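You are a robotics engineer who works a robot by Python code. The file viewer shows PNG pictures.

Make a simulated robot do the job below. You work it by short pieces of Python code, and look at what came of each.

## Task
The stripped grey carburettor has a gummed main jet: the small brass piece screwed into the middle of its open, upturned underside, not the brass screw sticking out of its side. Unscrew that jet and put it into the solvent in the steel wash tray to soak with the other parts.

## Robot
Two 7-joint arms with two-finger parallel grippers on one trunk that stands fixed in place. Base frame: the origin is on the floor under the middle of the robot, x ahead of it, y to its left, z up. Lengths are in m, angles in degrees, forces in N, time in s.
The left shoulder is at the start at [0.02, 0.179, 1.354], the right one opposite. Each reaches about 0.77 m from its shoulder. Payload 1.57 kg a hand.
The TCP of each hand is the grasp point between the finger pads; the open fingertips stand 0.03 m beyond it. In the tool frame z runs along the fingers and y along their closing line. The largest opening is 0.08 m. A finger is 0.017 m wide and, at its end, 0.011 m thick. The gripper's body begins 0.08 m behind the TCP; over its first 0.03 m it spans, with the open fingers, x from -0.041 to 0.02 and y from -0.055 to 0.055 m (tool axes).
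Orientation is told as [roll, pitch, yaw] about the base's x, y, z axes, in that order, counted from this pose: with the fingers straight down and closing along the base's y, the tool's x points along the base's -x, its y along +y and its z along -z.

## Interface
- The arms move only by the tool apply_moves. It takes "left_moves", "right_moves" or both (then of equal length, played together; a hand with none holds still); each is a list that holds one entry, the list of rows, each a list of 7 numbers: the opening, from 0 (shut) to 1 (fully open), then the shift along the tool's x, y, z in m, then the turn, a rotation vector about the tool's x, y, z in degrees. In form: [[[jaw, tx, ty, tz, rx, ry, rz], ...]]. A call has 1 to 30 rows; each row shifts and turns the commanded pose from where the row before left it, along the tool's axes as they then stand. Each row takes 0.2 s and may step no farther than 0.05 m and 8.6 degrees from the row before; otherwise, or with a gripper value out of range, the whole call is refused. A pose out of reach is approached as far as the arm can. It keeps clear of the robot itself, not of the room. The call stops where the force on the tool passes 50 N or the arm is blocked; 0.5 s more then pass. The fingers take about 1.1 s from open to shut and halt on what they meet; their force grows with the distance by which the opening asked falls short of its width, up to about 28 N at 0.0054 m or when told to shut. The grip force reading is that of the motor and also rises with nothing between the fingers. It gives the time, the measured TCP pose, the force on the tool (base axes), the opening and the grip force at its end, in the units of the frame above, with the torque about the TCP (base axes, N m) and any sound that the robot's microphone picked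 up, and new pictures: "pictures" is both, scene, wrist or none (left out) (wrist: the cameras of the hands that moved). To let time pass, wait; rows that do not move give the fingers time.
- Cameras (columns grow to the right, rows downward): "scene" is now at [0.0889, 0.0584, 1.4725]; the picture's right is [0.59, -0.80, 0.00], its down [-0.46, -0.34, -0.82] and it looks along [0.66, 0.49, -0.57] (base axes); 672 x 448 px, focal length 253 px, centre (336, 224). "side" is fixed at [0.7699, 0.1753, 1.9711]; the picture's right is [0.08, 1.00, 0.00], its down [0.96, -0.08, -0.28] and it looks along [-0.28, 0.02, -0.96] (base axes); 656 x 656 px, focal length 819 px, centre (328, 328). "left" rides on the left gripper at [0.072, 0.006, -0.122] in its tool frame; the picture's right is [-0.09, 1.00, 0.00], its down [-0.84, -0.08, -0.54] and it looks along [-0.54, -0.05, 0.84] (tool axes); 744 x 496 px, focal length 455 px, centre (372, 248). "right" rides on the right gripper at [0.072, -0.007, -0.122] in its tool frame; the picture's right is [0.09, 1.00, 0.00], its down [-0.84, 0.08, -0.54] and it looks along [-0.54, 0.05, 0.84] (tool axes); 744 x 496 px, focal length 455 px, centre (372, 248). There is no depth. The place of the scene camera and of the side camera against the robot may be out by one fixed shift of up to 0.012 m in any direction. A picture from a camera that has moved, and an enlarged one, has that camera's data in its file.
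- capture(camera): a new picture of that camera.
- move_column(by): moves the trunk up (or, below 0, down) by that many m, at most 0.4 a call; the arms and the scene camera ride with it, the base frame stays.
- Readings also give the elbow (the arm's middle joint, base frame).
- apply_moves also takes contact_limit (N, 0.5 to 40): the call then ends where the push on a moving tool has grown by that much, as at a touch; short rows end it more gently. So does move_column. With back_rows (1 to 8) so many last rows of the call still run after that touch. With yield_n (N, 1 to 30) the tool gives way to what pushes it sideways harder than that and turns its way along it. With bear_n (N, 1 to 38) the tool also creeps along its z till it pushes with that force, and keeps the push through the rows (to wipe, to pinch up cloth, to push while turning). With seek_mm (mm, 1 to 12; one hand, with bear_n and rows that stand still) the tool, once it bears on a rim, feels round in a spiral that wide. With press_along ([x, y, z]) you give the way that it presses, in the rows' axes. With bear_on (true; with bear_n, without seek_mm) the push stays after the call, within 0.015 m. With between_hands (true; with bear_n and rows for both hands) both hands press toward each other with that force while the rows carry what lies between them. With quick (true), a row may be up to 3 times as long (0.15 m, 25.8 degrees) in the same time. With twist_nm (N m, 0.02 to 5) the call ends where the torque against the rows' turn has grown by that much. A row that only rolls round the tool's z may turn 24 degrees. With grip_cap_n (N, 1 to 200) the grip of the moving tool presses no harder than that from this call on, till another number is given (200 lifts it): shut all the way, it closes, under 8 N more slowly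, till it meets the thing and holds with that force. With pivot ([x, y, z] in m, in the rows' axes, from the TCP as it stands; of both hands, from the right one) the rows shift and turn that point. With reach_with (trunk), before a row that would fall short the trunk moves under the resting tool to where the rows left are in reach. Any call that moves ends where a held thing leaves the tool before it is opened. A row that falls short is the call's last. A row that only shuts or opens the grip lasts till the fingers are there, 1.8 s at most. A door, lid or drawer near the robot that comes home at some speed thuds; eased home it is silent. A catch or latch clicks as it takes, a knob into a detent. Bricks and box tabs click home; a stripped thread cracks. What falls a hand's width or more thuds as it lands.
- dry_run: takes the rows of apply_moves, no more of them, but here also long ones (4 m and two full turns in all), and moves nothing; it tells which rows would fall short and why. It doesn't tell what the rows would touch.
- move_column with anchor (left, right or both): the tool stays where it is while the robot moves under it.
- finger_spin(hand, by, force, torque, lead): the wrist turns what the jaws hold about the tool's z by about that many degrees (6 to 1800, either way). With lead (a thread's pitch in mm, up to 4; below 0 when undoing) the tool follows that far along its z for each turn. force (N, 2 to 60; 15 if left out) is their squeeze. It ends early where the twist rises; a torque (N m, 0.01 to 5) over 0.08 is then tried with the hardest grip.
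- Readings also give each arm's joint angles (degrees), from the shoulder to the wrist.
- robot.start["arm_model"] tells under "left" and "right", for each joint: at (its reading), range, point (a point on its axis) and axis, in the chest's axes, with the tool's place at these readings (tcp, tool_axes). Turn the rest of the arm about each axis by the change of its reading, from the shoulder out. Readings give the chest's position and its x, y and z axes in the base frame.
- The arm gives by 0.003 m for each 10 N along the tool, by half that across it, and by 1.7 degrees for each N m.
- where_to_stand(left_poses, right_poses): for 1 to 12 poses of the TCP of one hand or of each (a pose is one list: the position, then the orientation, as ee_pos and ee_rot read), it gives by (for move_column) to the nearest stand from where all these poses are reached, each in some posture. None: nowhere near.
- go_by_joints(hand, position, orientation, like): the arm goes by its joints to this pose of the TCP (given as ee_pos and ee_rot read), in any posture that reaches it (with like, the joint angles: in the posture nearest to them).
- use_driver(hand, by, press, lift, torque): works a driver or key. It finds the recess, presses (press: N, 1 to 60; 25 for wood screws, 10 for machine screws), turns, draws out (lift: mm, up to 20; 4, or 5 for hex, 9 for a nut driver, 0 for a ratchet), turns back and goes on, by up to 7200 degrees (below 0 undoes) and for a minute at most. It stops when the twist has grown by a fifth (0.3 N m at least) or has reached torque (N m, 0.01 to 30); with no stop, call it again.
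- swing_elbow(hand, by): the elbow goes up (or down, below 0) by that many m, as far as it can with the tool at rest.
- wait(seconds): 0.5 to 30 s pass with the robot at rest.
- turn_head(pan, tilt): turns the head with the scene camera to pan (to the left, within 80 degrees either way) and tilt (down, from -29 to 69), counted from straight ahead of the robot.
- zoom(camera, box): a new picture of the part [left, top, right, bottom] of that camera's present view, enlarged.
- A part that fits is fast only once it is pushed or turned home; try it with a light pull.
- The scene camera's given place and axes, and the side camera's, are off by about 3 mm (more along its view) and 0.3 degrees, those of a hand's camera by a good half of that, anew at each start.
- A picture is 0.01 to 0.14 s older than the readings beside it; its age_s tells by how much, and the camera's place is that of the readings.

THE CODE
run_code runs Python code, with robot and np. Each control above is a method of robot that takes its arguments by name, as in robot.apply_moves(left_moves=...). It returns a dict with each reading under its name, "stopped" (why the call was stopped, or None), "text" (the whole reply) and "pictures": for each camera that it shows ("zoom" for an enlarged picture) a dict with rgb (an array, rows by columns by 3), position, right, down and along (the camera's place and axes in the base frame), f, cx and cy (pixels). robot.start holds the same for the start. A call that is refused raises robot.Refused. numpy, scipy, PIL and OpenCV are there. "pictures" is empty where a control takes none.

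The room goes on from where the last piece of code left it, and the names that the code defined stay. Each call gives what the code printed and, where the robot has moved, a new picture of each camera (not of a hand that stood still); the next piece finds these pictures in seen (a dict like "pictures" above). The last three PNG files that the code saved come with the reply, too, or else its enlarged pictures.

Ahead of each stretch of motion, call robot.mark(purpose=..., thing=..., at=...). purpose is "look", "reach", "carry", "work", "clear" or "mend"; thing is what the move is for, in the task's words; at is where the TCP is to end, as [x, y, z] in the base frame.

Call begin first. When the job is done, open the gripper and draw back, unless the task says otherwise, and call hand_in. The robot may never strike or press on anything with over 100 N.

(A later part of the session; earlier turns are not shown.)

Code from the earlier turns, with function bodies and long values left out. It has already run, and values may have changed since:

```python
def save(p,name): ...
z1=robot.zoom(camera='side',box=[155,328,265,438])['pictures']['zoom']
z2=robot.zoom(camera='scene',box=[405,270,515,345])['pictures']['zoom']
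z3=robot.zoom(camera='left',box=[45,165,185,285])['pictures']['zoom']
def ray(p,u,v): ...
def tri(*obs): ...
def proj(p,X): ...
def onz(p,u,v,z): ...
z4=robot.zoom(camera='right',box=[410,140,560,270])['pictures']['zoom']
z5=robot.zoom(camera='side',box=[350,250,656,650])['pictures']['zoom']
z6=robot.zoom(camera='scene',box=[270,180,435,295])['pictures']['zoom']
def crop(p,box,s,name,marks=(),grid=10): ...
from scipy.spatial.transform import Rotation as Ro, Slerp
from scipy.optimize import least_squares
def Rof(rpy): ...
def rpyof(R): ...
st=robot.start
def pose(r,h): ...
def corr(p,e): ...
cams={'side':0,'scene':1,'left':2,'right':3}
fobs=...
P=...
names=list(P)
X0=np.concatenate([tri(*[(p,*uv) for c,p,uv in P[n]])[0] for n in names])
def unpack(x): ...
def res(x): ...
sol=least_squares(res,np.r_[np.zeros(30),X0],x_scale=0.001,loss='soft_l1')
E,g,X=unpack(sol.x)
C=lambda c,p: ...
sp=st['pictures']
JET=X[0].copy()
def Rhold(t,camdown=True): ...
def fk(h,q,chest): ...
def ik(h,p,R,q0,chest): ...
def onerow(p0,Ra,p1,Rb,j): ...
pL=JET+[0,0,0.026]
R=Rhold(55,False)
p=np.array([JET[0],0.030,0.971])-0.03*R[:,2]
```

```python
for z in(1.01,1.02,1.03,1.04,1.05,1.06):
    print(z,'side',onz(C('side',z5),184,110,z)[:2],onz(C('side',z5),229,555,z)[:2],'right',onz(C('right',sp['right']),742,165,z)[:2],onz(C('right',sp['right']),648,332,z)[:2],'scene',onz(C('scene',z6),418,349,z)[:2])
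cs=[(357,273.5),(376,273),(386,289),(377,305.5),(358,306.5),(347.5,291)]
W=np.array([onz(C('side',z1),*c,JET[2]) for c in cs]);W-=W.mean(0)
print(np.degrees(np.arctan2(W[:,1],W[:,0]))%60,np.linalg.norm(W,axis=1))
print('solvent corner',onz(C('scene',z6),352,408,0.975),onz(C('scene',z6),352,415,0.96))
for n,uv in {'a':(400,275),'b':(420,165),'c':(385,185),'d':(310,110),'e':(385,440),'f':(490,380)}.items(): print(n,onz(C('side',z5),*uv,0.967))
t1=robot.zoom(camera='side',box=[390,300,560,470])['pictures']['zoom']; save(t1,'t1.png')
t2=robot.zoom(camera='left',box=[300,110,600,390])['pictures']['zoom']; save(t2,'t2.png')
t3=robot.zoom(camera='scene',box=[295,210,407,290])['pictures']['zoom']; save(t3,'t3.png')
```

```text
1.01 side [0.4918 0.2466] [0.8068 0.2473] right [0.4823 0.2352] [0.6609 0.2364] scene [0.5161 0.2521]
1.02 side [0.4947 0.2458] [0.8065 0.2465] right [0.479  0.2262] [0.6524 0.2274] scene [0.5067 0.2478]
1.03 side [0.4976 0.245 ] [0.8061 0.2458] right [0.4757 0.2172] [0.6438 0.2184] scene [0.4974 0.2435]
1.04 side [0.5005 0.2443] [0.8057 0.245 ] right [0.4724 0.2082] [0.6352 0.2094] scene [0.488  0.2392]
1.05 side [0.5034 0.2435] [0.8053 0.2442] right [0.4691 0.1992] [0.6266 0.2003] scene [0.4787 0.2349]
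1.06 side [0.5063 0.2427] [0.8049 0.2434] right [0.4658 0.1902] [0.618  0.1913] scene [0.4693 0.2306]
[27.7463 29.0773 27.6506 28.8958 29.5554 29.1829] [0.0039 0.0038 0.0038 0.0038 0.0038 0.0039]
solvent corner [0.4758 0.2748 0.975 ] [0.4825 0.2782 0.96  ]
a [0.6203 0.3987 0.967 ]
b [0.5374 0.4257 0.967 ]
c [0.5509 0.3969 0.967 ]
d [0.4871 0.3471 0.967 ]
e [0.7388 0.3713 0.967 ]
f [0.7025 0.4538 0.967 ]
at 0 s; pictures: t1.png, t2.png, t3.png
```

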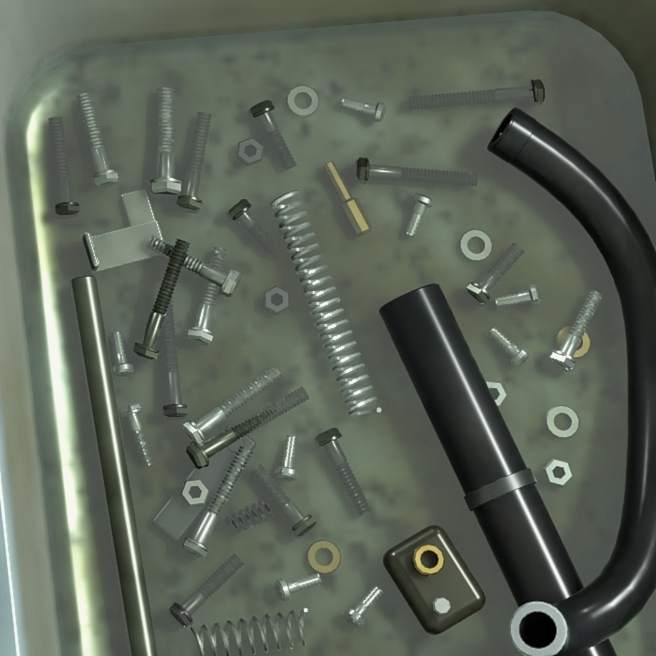

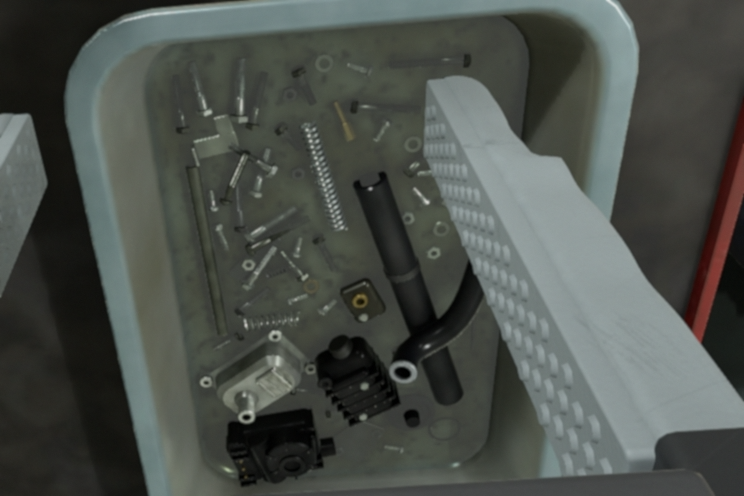

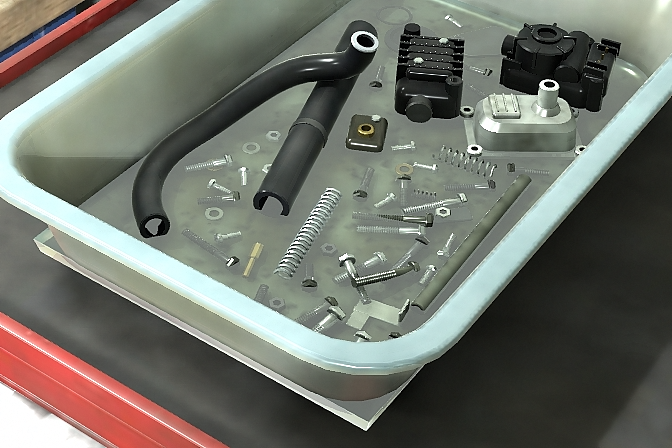

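```python
from scipy.special import comb
def path(p0,Ra,ctrl,Rb,j0,j1,n,rot_end=1.0,rot_start=0.0):
    B=np.array([p0,*ctrl],float);k=len(B)-1;sl=Slerp([0,1],Ro.from_matrix([Ra,Rb]));rows=[];pp,Rp=B[0],Ra;tr=[]
    sm=lambda u:(lambda v:v*v*(3-2*v))(np.clip(u,0,1))
    for i in range(1,n+1):
        s=sm(i/n);p=sum(comb(k,m)*s**m*(1-s)**(k-m)*B[m] for m in range(k+1));R=sl(sm((i/n-rot_start)/(rot_end-rot_start))).as_matrix()
        rows.append([float(v) for v in onerow(pp,Rp,p,R,j0+(j1-j0)*min(1,i/(0.6*n)))]);pp,Rp=p,R;tr.append((p,R))
    return rows,tr
def show(r,hs=('left','right')):
    print('stopped',r['stopped'],'clock',r['clock'])
    for h in hs: print(h,*[(k,r.get(h+'_'+k)) for k in('ee_pos','ee_rot','ft_force','torque','grip_width','grip_force','joint angles')])
RH=Rhold(65,False);pH=np.array([JET[0],0.031,0.9725])-0.03*RH[:,2]
robot.mark(purpose='reach',thing='carburettor',at=[float(v) for v in pH])
r=robot.move_column(by=-0.15);show(r);print(r['chest position'])
RL=Rof([0,0,-31.3])
pre=pH-0.012*RH[:,2]+[0,0,0.003]
rr,trr=path(*pose(r,'right'),[[0.53,-0.075,1.07],pH-0.07*RH[:,2]+[0,0,0.02],pre],RH,1,0.62,16,0.8)
rl,trl=path(*pose(r,'left'),[[0.53,0.12,1.125],JET+[0,0,0.09],JET+[0,0,0.045]],RL,1,0.2,16,0.8)
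print(robot.dry_run(left_moves=[rl],right_moves=[rr])['text'])
for (p,R),(q,Q),a in zip(trr,trl,rr): print(p+0.03*R[:,2],q+0.03*Q[:,2],np.linalg.norm(a[4:]).round(1))
```

```text
stopped None clock 2.4
left ('ee_pos', [0.4138, 0.3339, 1.1157]) ('ee_rot', [-0.2, 0.0, 0.0]) ('ft_force', [-0.1, 0.1, -0.3]) ('torque', [-0.02, 0.01, 0.01]) ('grip_width', 0.0798) ('grip_force', 0.2) ('joint angles', [88.3, 60.7, -63.2, 88.7, 88.6, -115.2, 27.5])
right ('ee_pos', [0.4405, -0.0593, 1.0769]) ('ee_rot', [0.0, 0.1, 0.0]) ('ft_force', [0.2, 0.0, -0.1]) ('torque', [0.03, 0.0, 0.0]) ('grip_width', 0.0799) ('grip_force', 0.0) ('joint angles', [87.5, 23.7, -69.6, 87.1, -93.4, 109.2, -117.6])
[-0.0001, -0.0003, 1.2033]
every row is in reach
[ 0.443  -0.0594  1.0467] [0.4177 0.3266 1.086 ] 1.9
[ 0.45   -0.0593  1.046 ] [0.4283 0.3071 1.0867] 5.2
[ 0.4602 -0.0589  1.0447] [0.4436 0.2785 1.0875] 7.8
[ 0.4726 -0.0574  1.0429] [0.4616 0.2445 1.0879] 9.9
[ 0.486  -0.0547  1.0404] [0.4803 0.2087 1.0874] 11.4
[ 0.4994 -0.0505  1.0371] [0.498  0.1741 1.0856] 12.2
[ 0.5121 -0.0448  1.0328] [0.5135 0.143  1.0825] 12.5
[ 0.5235 -0.0377  1.0276] [0.5263 0.1169 1.0778] 12.1
[ 0.5331 -0.0296  1.0214] [0.5359 0.0963 1.0716] 11.1
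[ 0.5407 -0.0206  1.0144] [0.5428 0.0812 1.0644] 9.5
[ 0.5461 -0.0112  1.0069] [0.5472 0.0711 1.0564] 7.3
[ 0.5495 -0.0019  0.9992] [0.5497 0.0651 1.0484] 4.5
[0.551  0.0065 0.9919] [0.551  0.0619 1.0409] 1.2
[0.5514 0.0136 0.9859] [0.5514 0.0607 1.0348] 0.0
[0.5516 0.0184 0.982 ] [0.5516 0.0604 1.0306] 0.0
[0.5516 0.0201 0.9806] [0.5516 0.0603 1.0291] 0.0
at 2 s; pictures: scene, right, left, side
```

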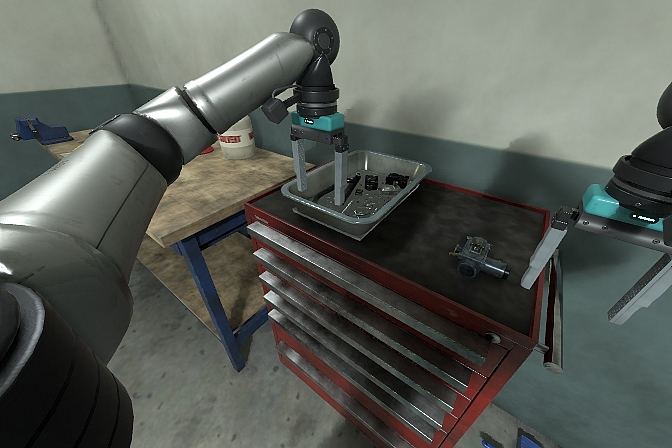

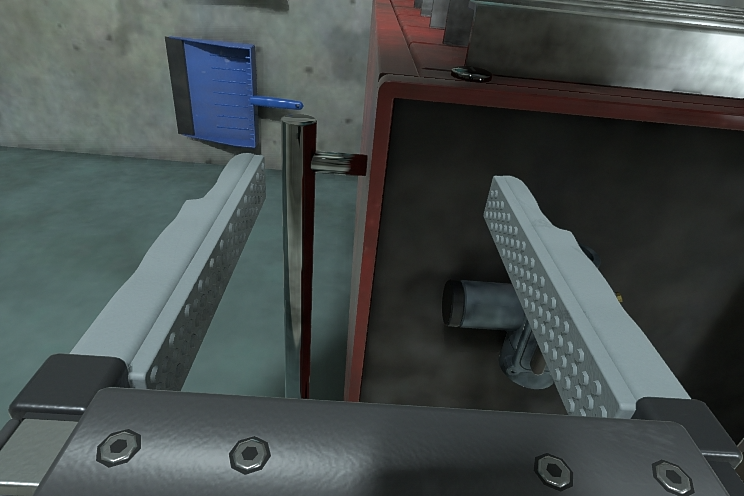

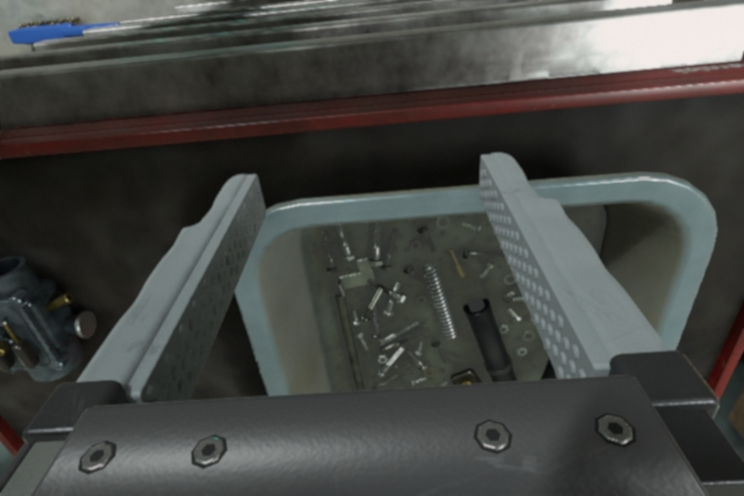

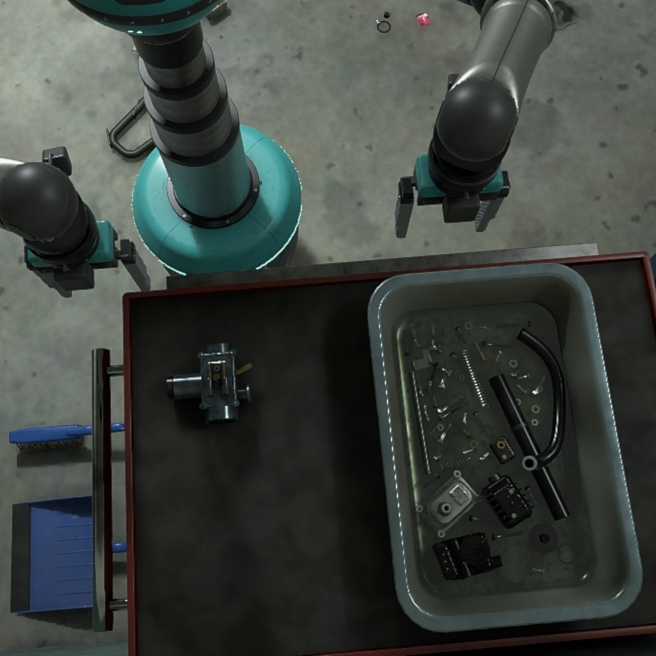

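```python
z7=robot.zoom(camera='scene',box=[424,220,536,295])['pictures']['zoom']
z8=robot.zoom(camera='right',box=[430,260,630,400])['pictures']['zoom']
z9=robot.zoom(camera='left',box=[0,250,200,390])['pictures']['zoom']
rr,trr=path(*pose(r,'right'),[[0.53,-0.075,1.07],pH-0.07*RH[:,2]+[0,0,0.02],pre],RH,1,0.7,23,0.85)
rl,trl=path(*pose(r,'left'),[[0.53,0.12,1.125],JET+[0,0,0.09],JET+[0,0,0.042]],RL,1,0.2,23,0.8)
print(max(np.linalg.norm(a[4:]) for a in rr))
robot.mark(purpose='reach',thing='main jet (left hand) and carburettor (right hand)',at=[float(v) for v in JET+[0,0,0.042]])
r=robot.apply_moves(left_moves=[rl],right_moves=[rr]);show(r);print(r['chest position'],pre)
```

```text
8.175554797086686
stopped None clock 7.2
left ('ee_pos', [0.5522, 0.0588, 1.0521]) ('ee_rot', [0.0, 0.1, -31.1]) ('ft_force', [0.2, 0.0, -0.1]) ('torque', [0.0, -0.01, -0.02]) ('grip_width', 0.0162) ('grip_force', 0.0) ('joint angles', [93.9, 5.1, -82.3, 37.2, 85.8, -98.0, 1.0])
right ('ee_pos', [0.5519, -0.0062, 0.9916]) ('ee_rot', [0.9, 65.0, -89.2]) ('ft_force', [0.2, -0.4, 0.5]) ('torque', [0.01, 0.0, -0.02]) ('grip_width', 0.0559) ('grip_force', 0.1) ('joint angles', [67.1, 18.5, -58.3, 40.4, -57.3, 74.3, -85.3])
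[0.0011, 0.0001, 1.2038] [ 0.5516 -0.0071  0.9932]
at 7 s; pictures: scene, right, left, side, 057_zoom.png, 058_zoom.png, 059_zoom.png
```

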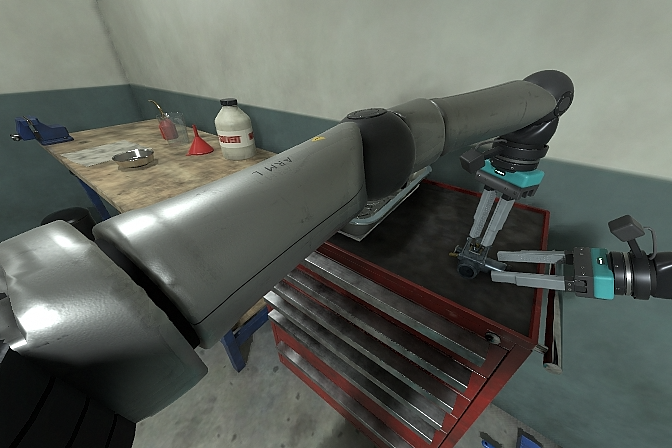

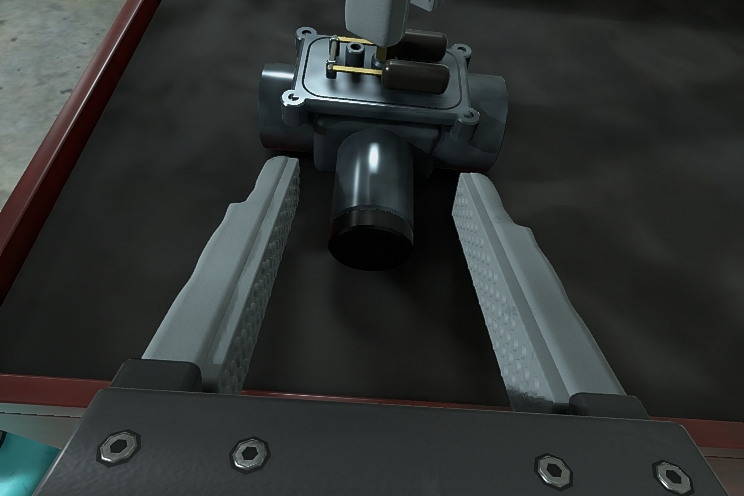

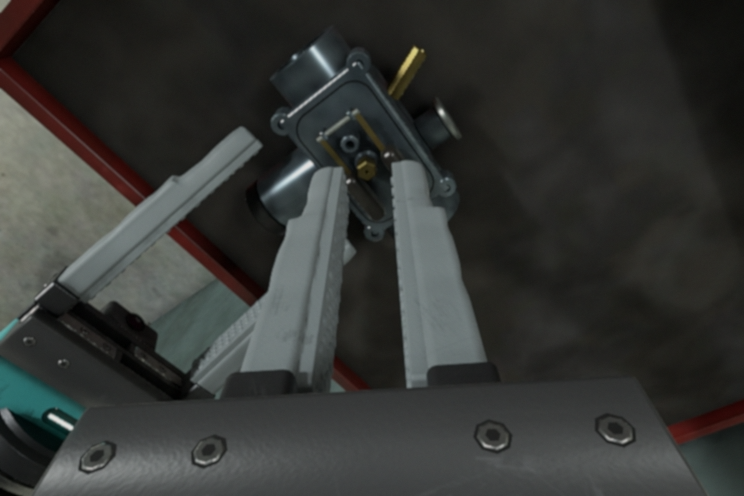

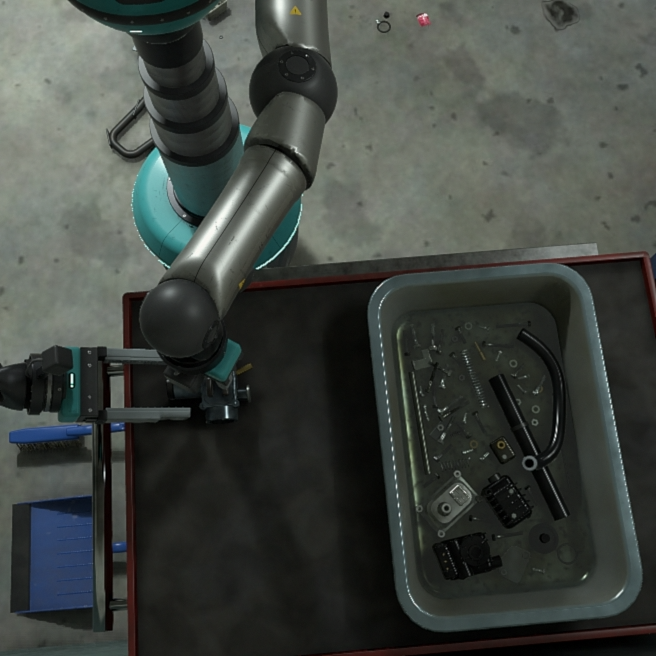

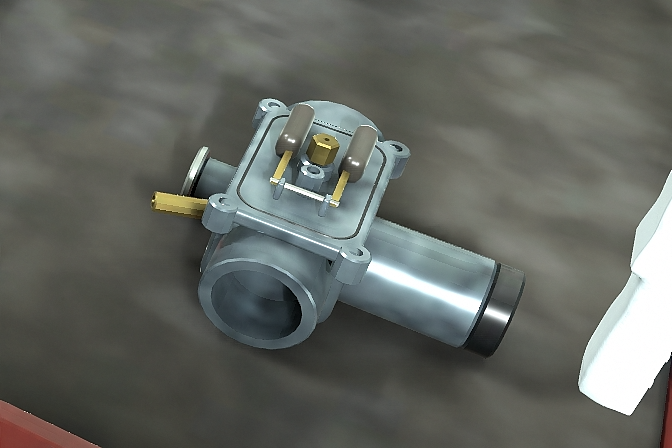

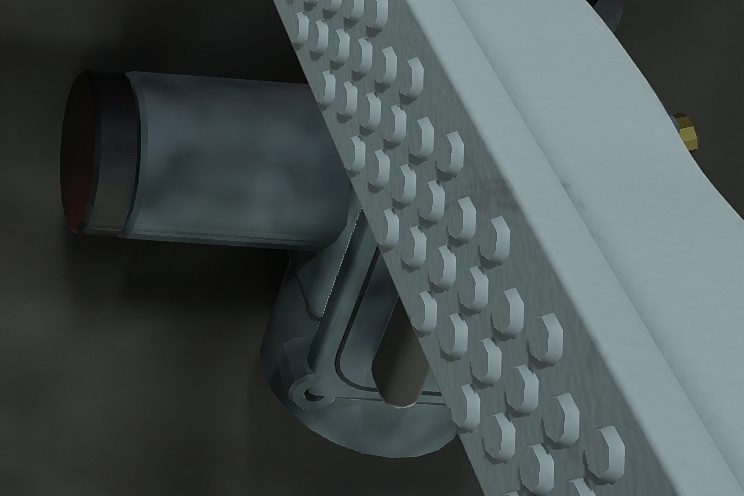

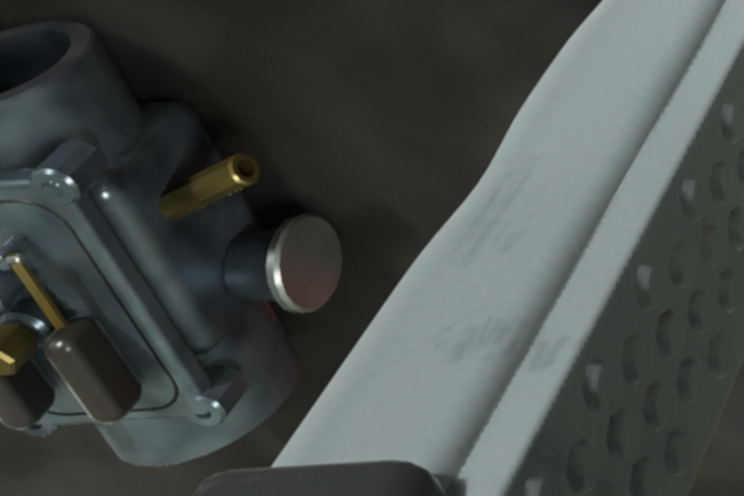

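```python
rA=r
a1=robot.zoom(camera='left',box=[222,50,522,250])['pictures']['zoom']; save(a1,'a1.png')
a2=robot.zoom(camera='right',box=[215,0,545,220])['pictures']['zoom']; save(a2,'a2.png')
a3=robot.zoom(camera='scene',box=[424,220,536,295])['pictures']['zoom']; save(a3,'a3.png')
```

```text
at 7 s; pictures: a1.png, a2.png, a3.png
```

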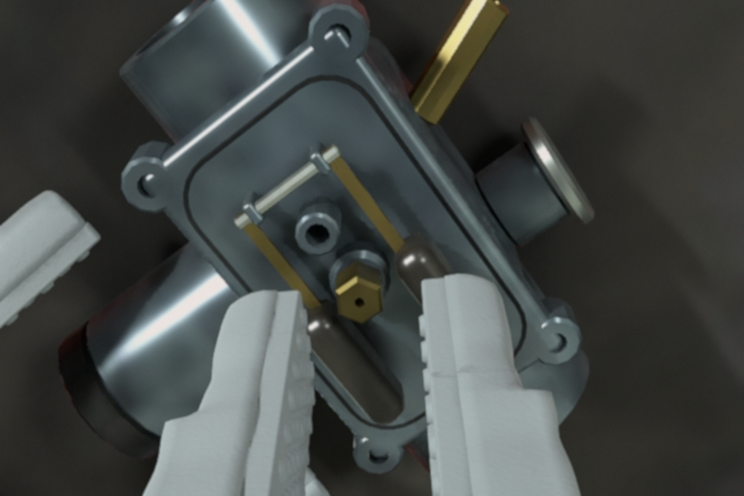

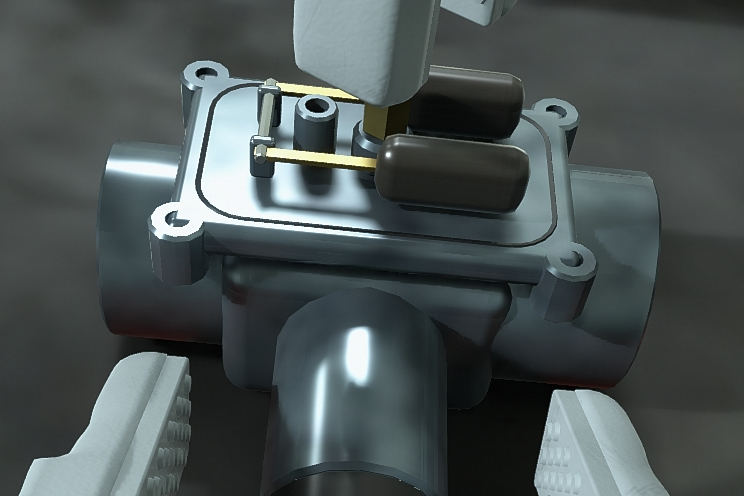

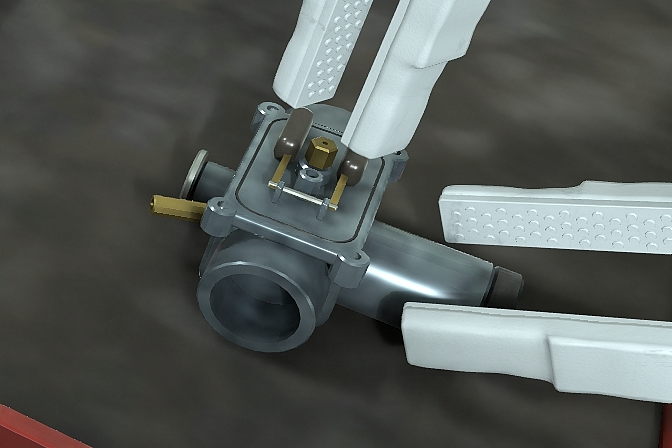

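```python
def corr2(p,e):
    q=dict(p);A=np.c_[p['right'],p['down'],p['along']];R=Ro.from_rotvec(A@e[3:6]).as_matrix()
    q['position']=p['position']+A@e[:3]
    for k in('right','down','along'):q[k]=R@p[k]
    return q
F=[(c,p,h,sx,sy,uv,st) for c,p,h,sx,sy,uv in fobs]+[(*o,rA) for o in [
('left',a1,'left',1,-1,(299,291)),('left',a1,'left',1,1,(421,280)),('left',a1,'right',1,-1,(100,237)),
('right',a2,'right',1,-1,(188,357)),('right',a2,'right',1,1,(553,390)),('right',a2,'right',-1,1,(534,484)),('right',a2,'left',-1,1,(488,27)),
('sceneB',a3,'left',1,1,(296,108)),('sceneB',a3,'left',-1,1,(333,97)),('sceneB',a3,'left',1,-1,(341,142)),('sceneB',a3,'right',1,1,(439,199)),('sceneB',a3,'right',-1,1,(445,242))]]
P2={k:list(v) for k,v in P.items()}
for c,p,dd in [('left',a1,dict(jet=(359,301.5),pilot=(317,233.5),earA=(146,184),earB=(338,36),earC=(378,451),earD=(557,339))),
('right',a2,dict(pilot=(316,104),earA=(177,218),earB=(205,73),earC=(572,258),earD=(555,109))),
('sceneB',a3,dict(jet=(323,142.5),pilot=(311,174),earA=(353,257),earB=(220,205),earD=(270,108)))]:
    for k,uv in dd.items():P2[k].append((c,p,uv))
cams['sceneB']=4
def unp(x):
    E=x[:30].reshape(5,6).copy();E[4]+=E[1];return E,x[30:33],x[33:].reshape(-1,3)
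def fpt(r,h,sx,sy,g):
    t,R=pose(r,h);return t+R@np.array([sx*(0.008+g[0]),sy*(r[h+'_grip_width']/2+g[1]),0.03+g[2]])
def res2(x):
    E,g,X=unp(x);e=x[:30].reshape(5,6);r=[]
    r+=list((e[:2,:3]/0.007).ravel())+list((e[:2,3:]/0.005).ravel())+list((e[2:,:3]/0.002).ravel())+list((e[2:,3:]/0.003).ravel())+list(g/0.001)
    for c,p,h,sx,sy,uv,rr_ in F:
        W=fpt(rr_,h,sx,sy,g);q=corr2(p,E[cams[c]]);d=(W-q['position'])@q['along']
        r+=list((proj(q,W)-uv)/q['f']*d/0.0003)
    for n,W in zip(names,X):
        for c,p,uv in P2[n]:
            q=corr2(p,E[cams[c]]);d=(W-q['position'])@q['along']
            r+=list((proj(q,W)-uv)/q['f']*d/(0.0008 if (c in('left','right') and d>0.3) else 0.00025))
    return np.array(r)
sol2=least_squares(res2,np.r_[np.zeros(33),X.ravel()],x_scale=0.001,loss='soft_l1')
E2,g2,X2=unp(sol2.x);print(E2,g2,sol2.cost);print(np.round(sol2.fun[33:],1))
for n,W in zip(names,X2):print(n,W)
C2=lambda c,p:corr2(p,E2[cams[c]])
print('cap',tri((C2('right',seen['right']),370.5,247.5),(C2('right',z4),143,221),(C2('side',z1),78,357)))
print('barrel edges',[onz(C2('side',z1),*uv,0.976) for uv in [(125,279),(130,424),(270,269),(275,414)]])
print('bore',tri((C2('right',z4),456,66),(C2('left',z3),323,66),(C2('sceneB',a3),255,308)))
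print('floats',tri((C2('right',a2),403,168),(C2('side',z1),324,313)),tri((C2('right',a2),503,178),(C2('side',z1),328,399)))
```

```text
[[-0.0007  0.006   0.0071 -0.0014  0.0002 -0.0009]
 [ 0.0033  0.0017 -0.0007 -0.0064 -0.0017 -0.0028]
 [ 0.0003  0.0046 -0.0043  0.0052  0.0001 -0.0027]
 [-0.0025  0.0029 -0.0006  0.0071 -0.0001 -0.0013]
 [ 0.0051  0.0025 -0.0009 -0.0061 -0.0039 -0.0006]] [ 0.0002  0.0009 -0.0008] 49.52884213627127
[-0.9  1.4  0.4 -0.7 -0.3 -1.6 -0.6  1.   0.3 -0.6  0.3  0.1  0.8  1.3
  0.2 -0.1  0.1 -1.1 -0.2  0.1 -1.1 -1.  -1.7 -0.2 -0.1 -1.2 -0.2 -1.2
 -0.1  0.2 -0.3  0.6  0.2  0.6 -0.5  0.6 -2.   1.1 -1.9  1.3  2.9  0.6
  2.6  0.3  0.5  0.3  0.4 -2.1 -0.2 -0.9 -0.1  0.3  1.5 -0.6  0.9 -0.4
 -2.1  1.4 -1.  -0.3 -0.2 -0.1 -0.   0.1 -0.  -0.4  0.8 -0.4  0.5 -0.1
 -0.7 -0.3  0.2  0.5 -0.3 -0.5  0.3  0.3  0.5 -0.2 -1.  -0.1  0.8 -0.1
  0.3 -0.7  0.4  0.5 -0.1 -0.5  0.3  0.2 -1.2  0.2  0.3  0.4 -0.2  0.3
  0.4  2.9 -0.1  0.5  0.2 -0.3  1.  -1.6  0.7 -1.3  0.5  0.2  0.1  0.2
 -0.1  0.2 -0.1 -0.2  0.2 -0.5  0.3  2.6 -0.9 -0.  -1.5 -0.3 -1.3 -0.2
  0.   0.6  0.2  0.9 -0.6  0.8 -0.3 -0.4 -0.8  0.3 -0.4 -0.4  0.5 -1.5
  0.1  0.  -0.5 -0.1  0.9 -0.3  1.5  0.1  0.1 -1.6  0.2 -0.1  0.1  0.
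 -0.7 -0.1]
jet [0.5502 0.06   1.0139]
pilot [0.5391 0.0599 1.0085]
earA [0.5187 0.0405 0.9992]
earB [0.5188 0.0794 0.9995]
earC [0.5814 0.0408 0.9992]
earD [0.5811 0.0794 0.9994]
ring [0.6535 0.3929 0.9782]
nut1 [0.6255 0.3235 0.9721]
nut2 [0.628  0.4403 0.9678]
wash [0.6117 0.4433 0.968 ]
cap (array([ 0.5504, -0.004 ,  0.9754]), [np.float64(0.16), np.float64(0.46), np.float64(0.45)])
barrel edges [array([0.5351, 0.0058, 0.976 ]), array([0.5657, 0.006 , 0.976 ]), array([0.5354, 0.0358, 0.976 ]), array([0.566 , 0.0357, 0.976 ])]
bore (array([0.5042, 0.0597, 0.9781]), [np.float64(0.3), np.float64(0.1), np.float64(0.36)])
floats (array([0.553 , 0.0503, 1.0056]), [np.float64(0.52), np.float64(0.52)]) (array([0.5697, 0.0505, 1.0053]), [np.float64(0.24), np.float64(0.24)])
at 7 s; pictures: none, as the robot has not moved
```

```python
RH=Ro.from_euler('z',0.15,degrees=True).as_matrix()@Rhold(65,False)
pH=np.array([0.5506,0.030,0.974])-0.03*RH[:,2]
robot.mark(purpose='reach',thing='carburettor',at=[float(v) for v in pH])
rr,_=path(*pose(r,'right'),[pH],RH,0.7,0.48,4)
rr+=[[0,0,0,0,0,0,0],[0,0,0,0,0,0,0],[0,0,0,0,0,0,0]]
r=robot.apply_moves(right_moves=[rr]);show(r);rB=r
b1=robot.zoom(camera='left',box=[305,125,435,212])['pictures']['zoom']; save(b1,'b1.png')
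b2=robot.zoom(camera='right',box=[215,0,545,220])['pictures']['zoom']; save(b2,'b2.png')
b3=robot.zoom(camera='scene',box=[424,220,536,295])['pictures']['zoom']; save(b3,'b3.png')
```

```text
stopped None clock 9.1
left ('ee_pos', [0.5522, 0.0589, 1.0523]) ('ee_rot', [0.0, 0.1, -31.1]) ('ft_force', [0.5, -0.8, -0.5]) ('torque', [0.0, 0.01, 0.03]) ('grip_width', 0.0162) ('grip_force', 0.1) ('joint angles', [93.9, 5.1, -82.3, 37.2, 85.8, -98.1, 1.0])
right ('ee_pos', [0.55, 0.0013, 0.9882]) ('ee_rot', [-0.7, 65.0, -90.8]) ('ft_force', [-0.8, -0.1, -0.1]) ('torque', [0.01, -0.02, -0.01]) ('grip_width', 0.0291) ('grip_force', 27.9) ('joint angles', [66.7, 17.5, -58.5, 39.8, -57.4, 73.8, -85.0])
at 9 s; pictures: scene, right, side, b1.png, b2.png, b3.png
```

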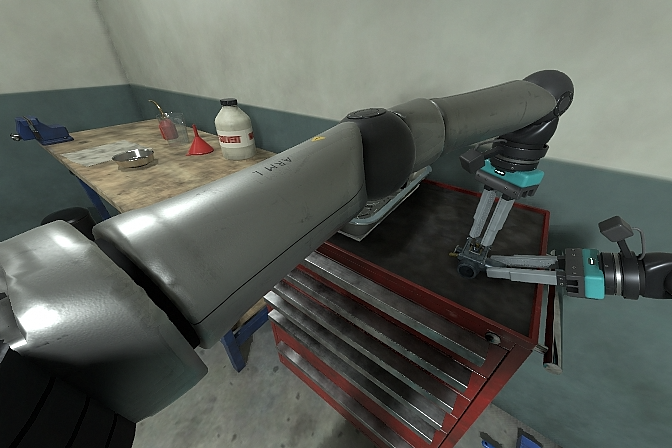

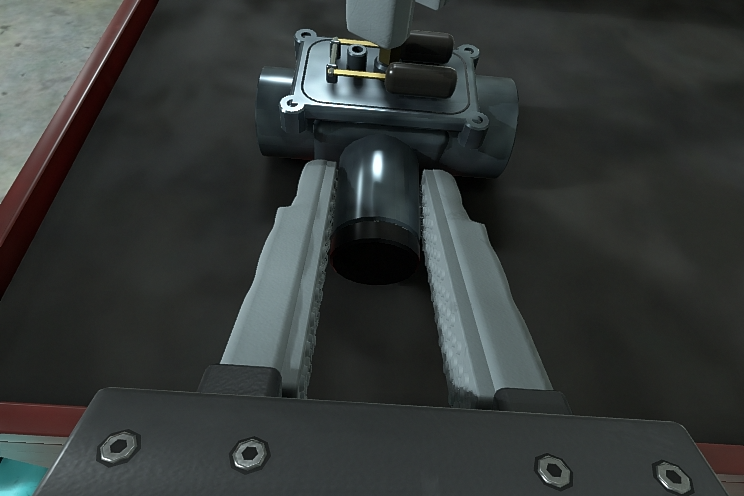

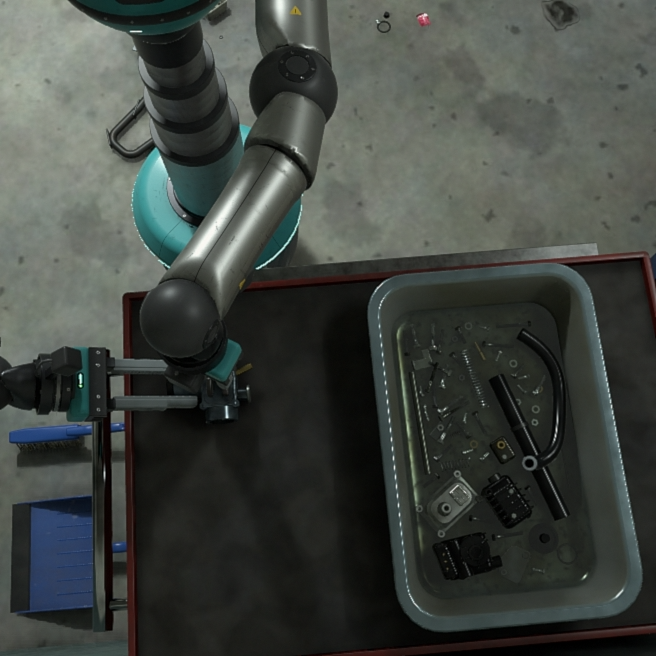

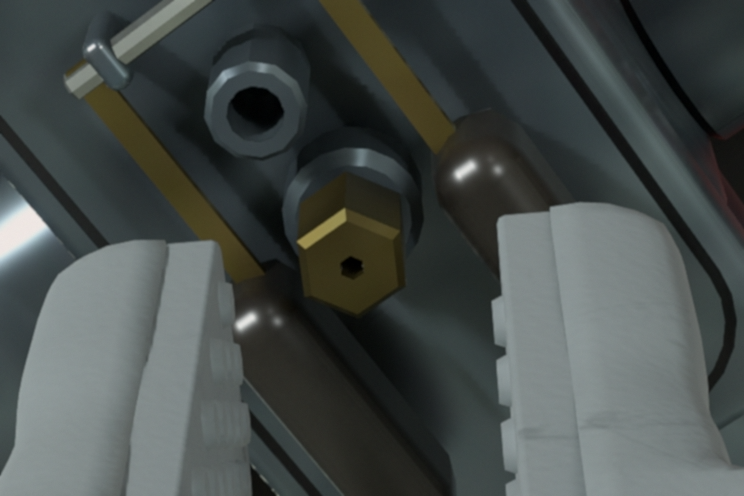

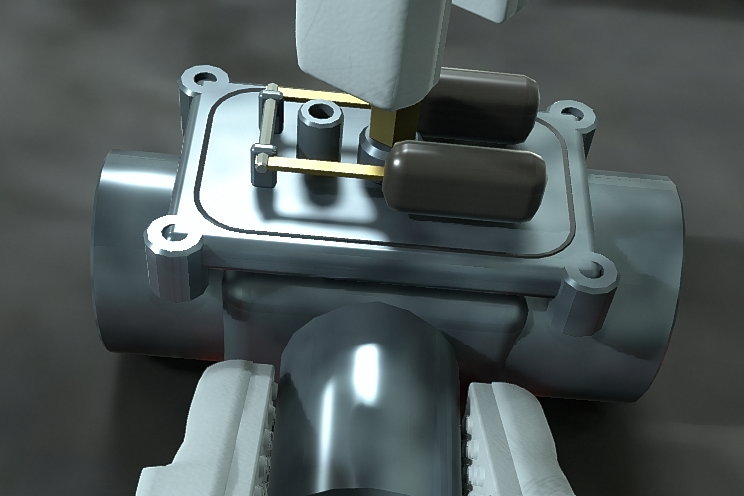

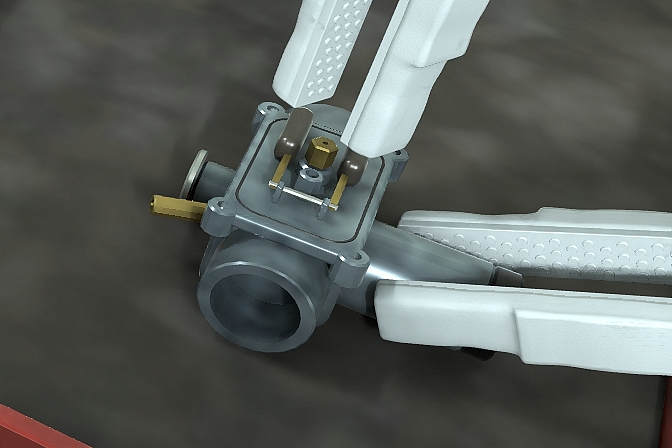

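```python
crop(b3,(265,80,385,200),7,'c1.png')
L=C2('left',b1);S=C2('sceneB',b3)
j,e=tri((L,351.5,266.5),(S,323,142.5));f1,e1=tri((L,498,216),(S,296,108));f2,e2=tri((L,218,241),(S,341,141))
t,R=pose(r,'left')
print(j,e,e1,e2);print(R.T@(j-t),R.T@(f1-t),R.T@(f2-t))
print('bundle',R.T@(X2[0]-t))
```

```text
[0.5501 0.06   1.0139] [np.float64(0.13), np.float64(0.13)] [np.float64(0.49), np.float64(0.49)] [np.float64(0.35), np.float64(0.35)]
[ 0.0023 -0.0001  0.0384] [0.008  0.0095 0.0297] [ 0.008  -0.0084  0.0297]
bundle [ 0.0023 -0.0001  0.0384]
at 9 s; pictures: c1.png
```

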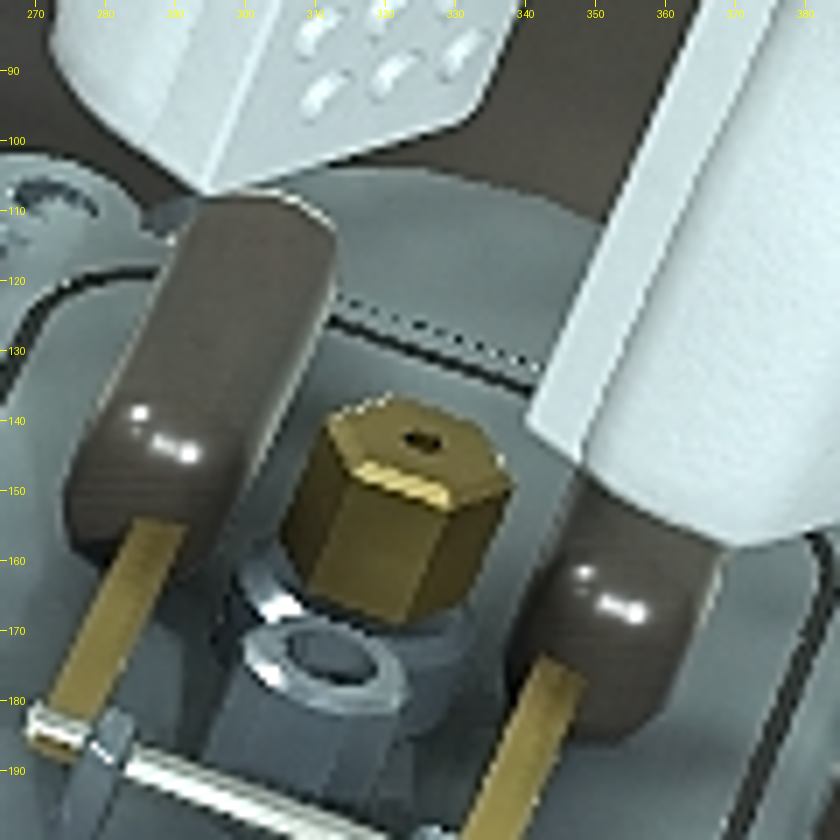

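```python
t,R=pose(r,'left')
robot.mark(purpose='reach',thing='main jet',at=[float(v) for v in t+R@np.array([0.0024,-0.0004,0.0124])])
r=robot.apply_moves(left_moves=[[[0.2,0.0016,-0.0003,0.004,0,0,0],[0.2,0.0008,-0.0001,0.004,0,0,0],[0.2,0,0,0.003,0,0,0],[0.2,0,0,0.0014,0,0,0]]],contact_limit=3);show(r)
def look3():
    b1=robot.zoom(camera='left',box=[305,125,435,212])['pictures']['zoom']; save(b1,'b1.png')
    b2=robot.zoom(camera='right',box=[300,0,480,120])['pictures']['zoom']; save(b2,'b2.png')
    b3=robot.zoom(camera='scene',box=[424,220,536,295])['pictures']['zoom']; crop(b3,(200,60,440,280),3,'b3.png',grid=20)
    return b1,b2,b3
d1,d2,d3=look3();rC=r
```

```text
stopped None clock 10.2
left ('ee_pos', [0.5501, 0.0605, 1.0418]) ('ee_rot', [0.0, 0.1, -31.1]) ('ft_force', [-0.9, 0.4, 1.7]) ('torque', [0.0, 0.06, -0.02]) ('grip_width', 0.0162) ('grip_force', 0.1) ('joint angles', [92.5, 6.6, -82.2, 40.3, 85.4, -97.1, 2.5])
right ('ee_pos', [0.55, 0.0013, 0.9882]) ('ee_rot', [-0.7, 65.0, -90.8]) ('ft_force', [1.7, 0.7, 0.0]) ('torque', [-0.02, 0.06, 0.02]) ('grip_width', 0.0291) ('grip_force', 27.8) ('joint angles', [66.8, 17.4, -58.5, 39.7, -57.4, 73.8, -85.0])
at 10 s; pictures: scene, left, side, b1.png, b2.png, b3.png
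```

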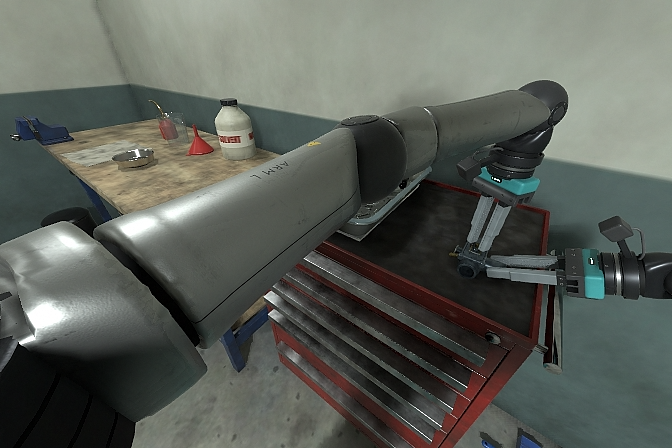

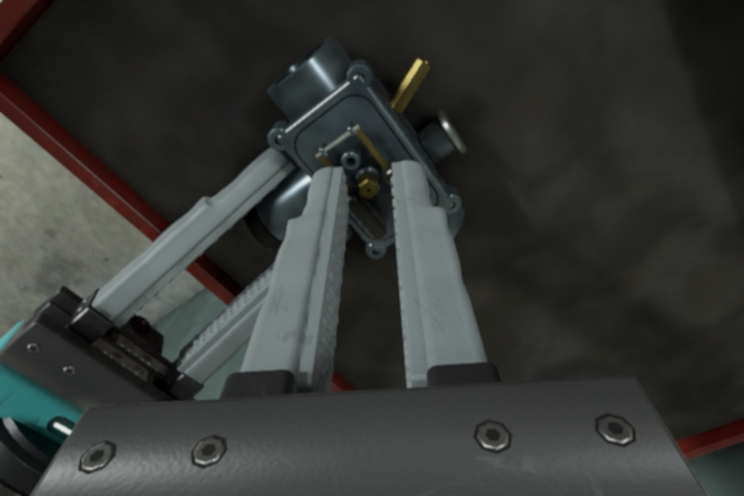

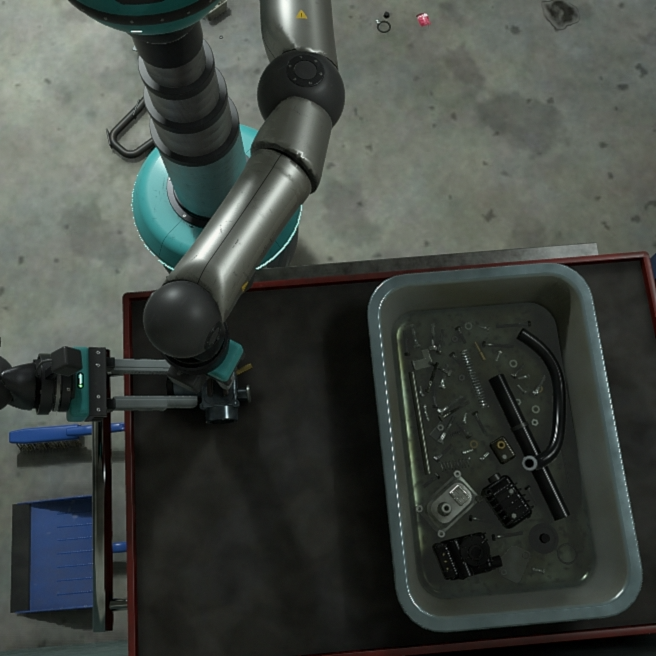

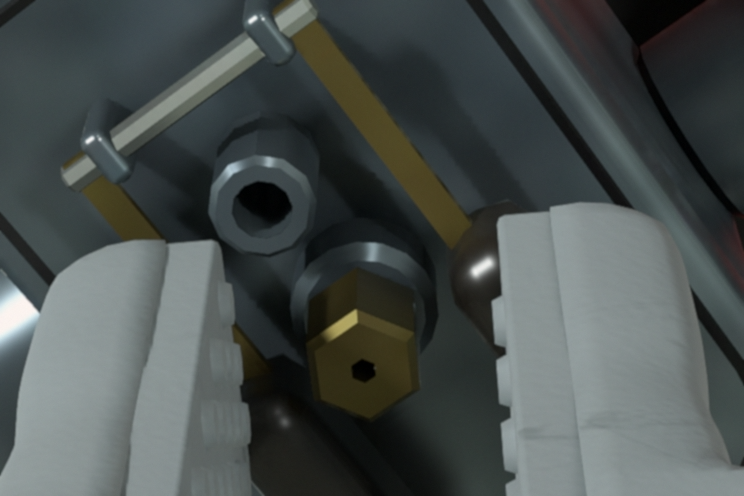

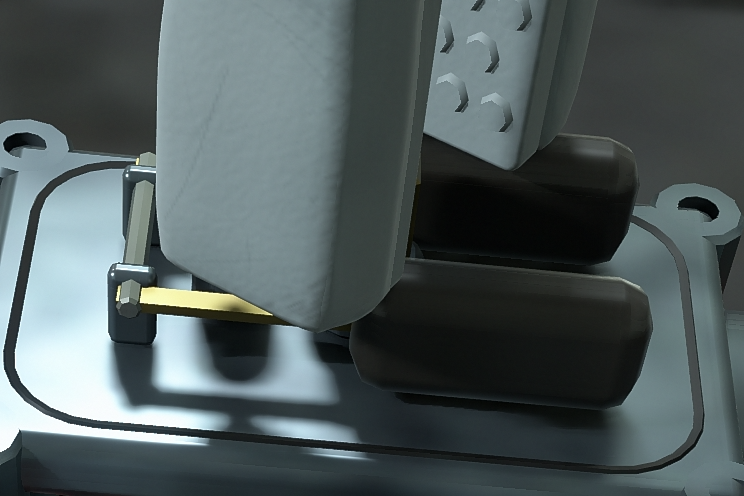

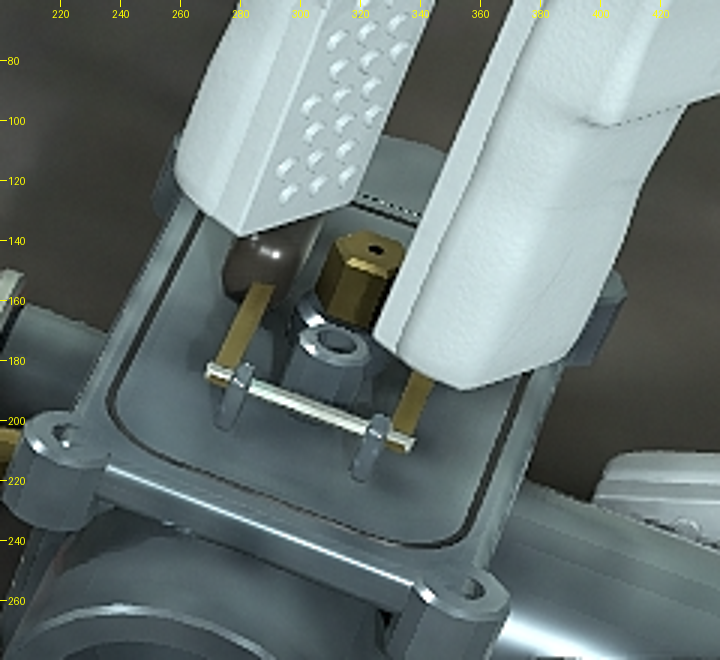

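```python
print(r['text'])
L=C2('left',d1);S=C2('sceneB',d3);Rr=C2('right',d2)
j,e=tri((L,363,370),(S,325,143));f1,e1=tri((L,498,216),(S,280,138.5));f2,e2=tri((L,218,241),(S,324.5,172))
t,R=pose(r,'left')
print(j,e,e1,e2);print(R.T@(j-t),R.T@(f1-t),R.T@(f2-t))
print('pilot',tri((L,264,200),(S,312,174)))
print('far corner',proj(Rr,fpt(r,'left',-1,1,g2)))
# float silhouettes from the right camera: height of the tangent rays at the floats' centre planes
for uv,y in [((500,265),0.0504),((500,399),0.0504),((570,136),0.0696),((520,260),0.0696)]:
    o,d=ray(Rr,*uv);print(uv,o+d*(y-o[1])/d[1],np.degrees(np.arctan2(-d[2],d[1])))
```

```text
clock: 10.2
left_ee_pos: [0.5501, 0.0605, 1.0418]
left_ee_rot: [0.0, 0.1, -31.1]
left_ft_force: [-0.9, 0.4, 1.7]
left_torque: [0.0, 0.06, -0.02]
left_grip_width: 0.0162
left_grip_force: 0.1
left_joint angles: [92.5, 6.6, -82.2, 40.3, 85.4, -97.1, 2.5]
left_elbow: [0.3139, 0.1854, 1.2201]
right_ee_pos: [0.55, 0.0013, 0.9882]
right_ee_rot: [-0.7, 65.0, -90.8]
right_ft_force: [1.7, 0.7, 0.0]
right_torque: [-0.02, 0.06, 0.02]
right_grip_width: 0.0291
right_grip_force: 27.8
right_joint angles: [66.8, 17.4, -58.5, 39.7, -57.4, 73.8, -85.0]
right_elbow: [0.2876, -0.2412, 1.1038]
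left joints allow a turn about the tool's z of: [170.0, -170.0]
trunk travel left (down, up): [-0.257, 0.313]
chest position: [0.001, 0.0002, 1.2039]
chest axes: [[1.0, 0.0, 0.0001], [0.0, 1.0, -0.0001], [-0.0001, 0.0001, 1.0]]
head pan, tilt: [36.5, 34.6]
[0.5502 0.0595 1.0139] [np.float64(0.15), np.float64(0.15)] [np.float64(0.13), np.float64(0.13)] [np.float64(0.02), np.float64(0.02)]
[-0.0007 -0.0008  0.0279] [0.0079 0.0085 0.0304] [ 0.008  -0.0095  0.0303]
pilot (array([0.5387, 0.0597, 1.0088]), [np.float64(0.19), np.float64(0.19)])
far corner [507.121  159.6853]
(500, 265) [0.5609 0.0504 1.0123] 34.8516711584466
(500, 399) [0.5631 0.0504 0.9997] 38.42595631631327
(570, 136) [0.5673 0.0696 1.0118] 31.407731977185787
(520, 260) [0.5652 0.0696 0.9996] 34.6722328843202
at 10 s; pictures: none, as the robot has not moved
```

```python
r=robot.wait(seconds=0.5);show(r)
```

```text
stopped None clock 10.7
left ('ee_pos', [0.5501, 0.0605, 1.0418]) ('ee_rot', [0.0, 0.1, -31.1]) ('ft_force', [0.1, 0.2, 2.6]) ('torque', [-0.03, 0.01, -0.04]) ('grip_width', 0.0162) ('grip_force', 0.0) ('joint angles', [92.5, 6.5, -82.2, 40.2, 85.4, -97.2, 2.5])
right ('ee_pos', [0.55, 0.0013, 0.9882]) ('ee_rot', [-0.7, 65.0, -90.8]) ('ft_force', [0.2, -0.4, 0.3]) ('torque', [-0.02, 0.02, 0.0]) ('grip_width', 0.0291) ('grip_force', 28.5) ('joint angles', [66.7, 17.4, -58.5, 39.7, -57.4, 73.8, -85.0])
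at 11 s; pictures: scene, side
```

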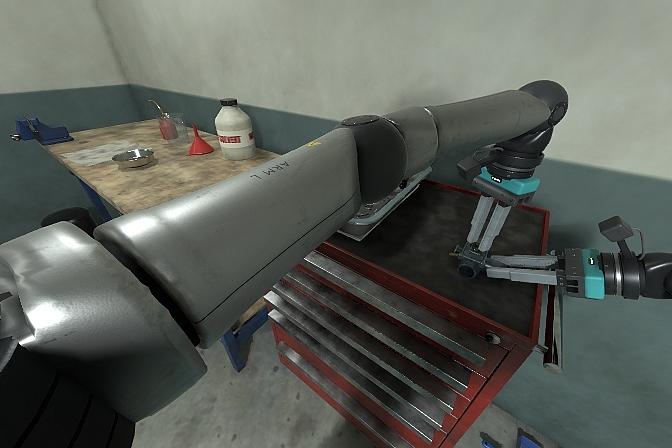

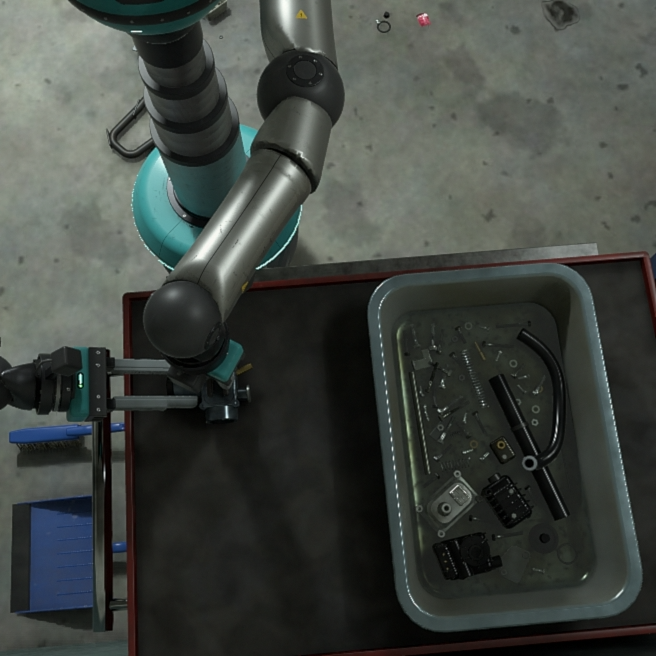

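```python
robot.mark(purpose='reach',thing='main jet',at=[0.5504,0.0603,1.0422])
r=robot.apply_moves(left_moves=[[[0.2,-0.0004,0,-0.0011,0,0,0],[0,0,0,0,0,0,0],[0,0,0,0,0,0,0],[0,0,0,0,0,0,0]]]);show(r)
d1,d2,d3=look3()
```

```text
stopped None clock 11.8
left ('ee_pos', [0.5492, 0.0596, 1.0414]) ('ee_rot', [-0.1, 0.1, -31.1]) ('ft_force', [-0.2, -0.9, 0.0]) ('torque', [-0.04, -0.01, 0.0]) ('grip_width', 0.0063) ('grip_force', 27.7) ('joint angles', [92.5, 6.5, -82.2, 40.2, 85.4, -97.3, 2.5])
right ('ee_pos', [0.5501, 0.0013, 0.9882]) ('ee_rot', [-0.7, 65.0, -90.8]) ('ft_force', [0.0, 1.4, 0.4]) ('torque', [0.01, 0.0, -0.01]) ('grip_width', 0.0291) ('grip_force', 27.9) ('joint angles', [66.8, 17.4, -58.5, 39.8, -57.4, 73.8, -85.0])
at 12 s; pictures: scene, left, side, b1.png, b2.png, b3.png
```

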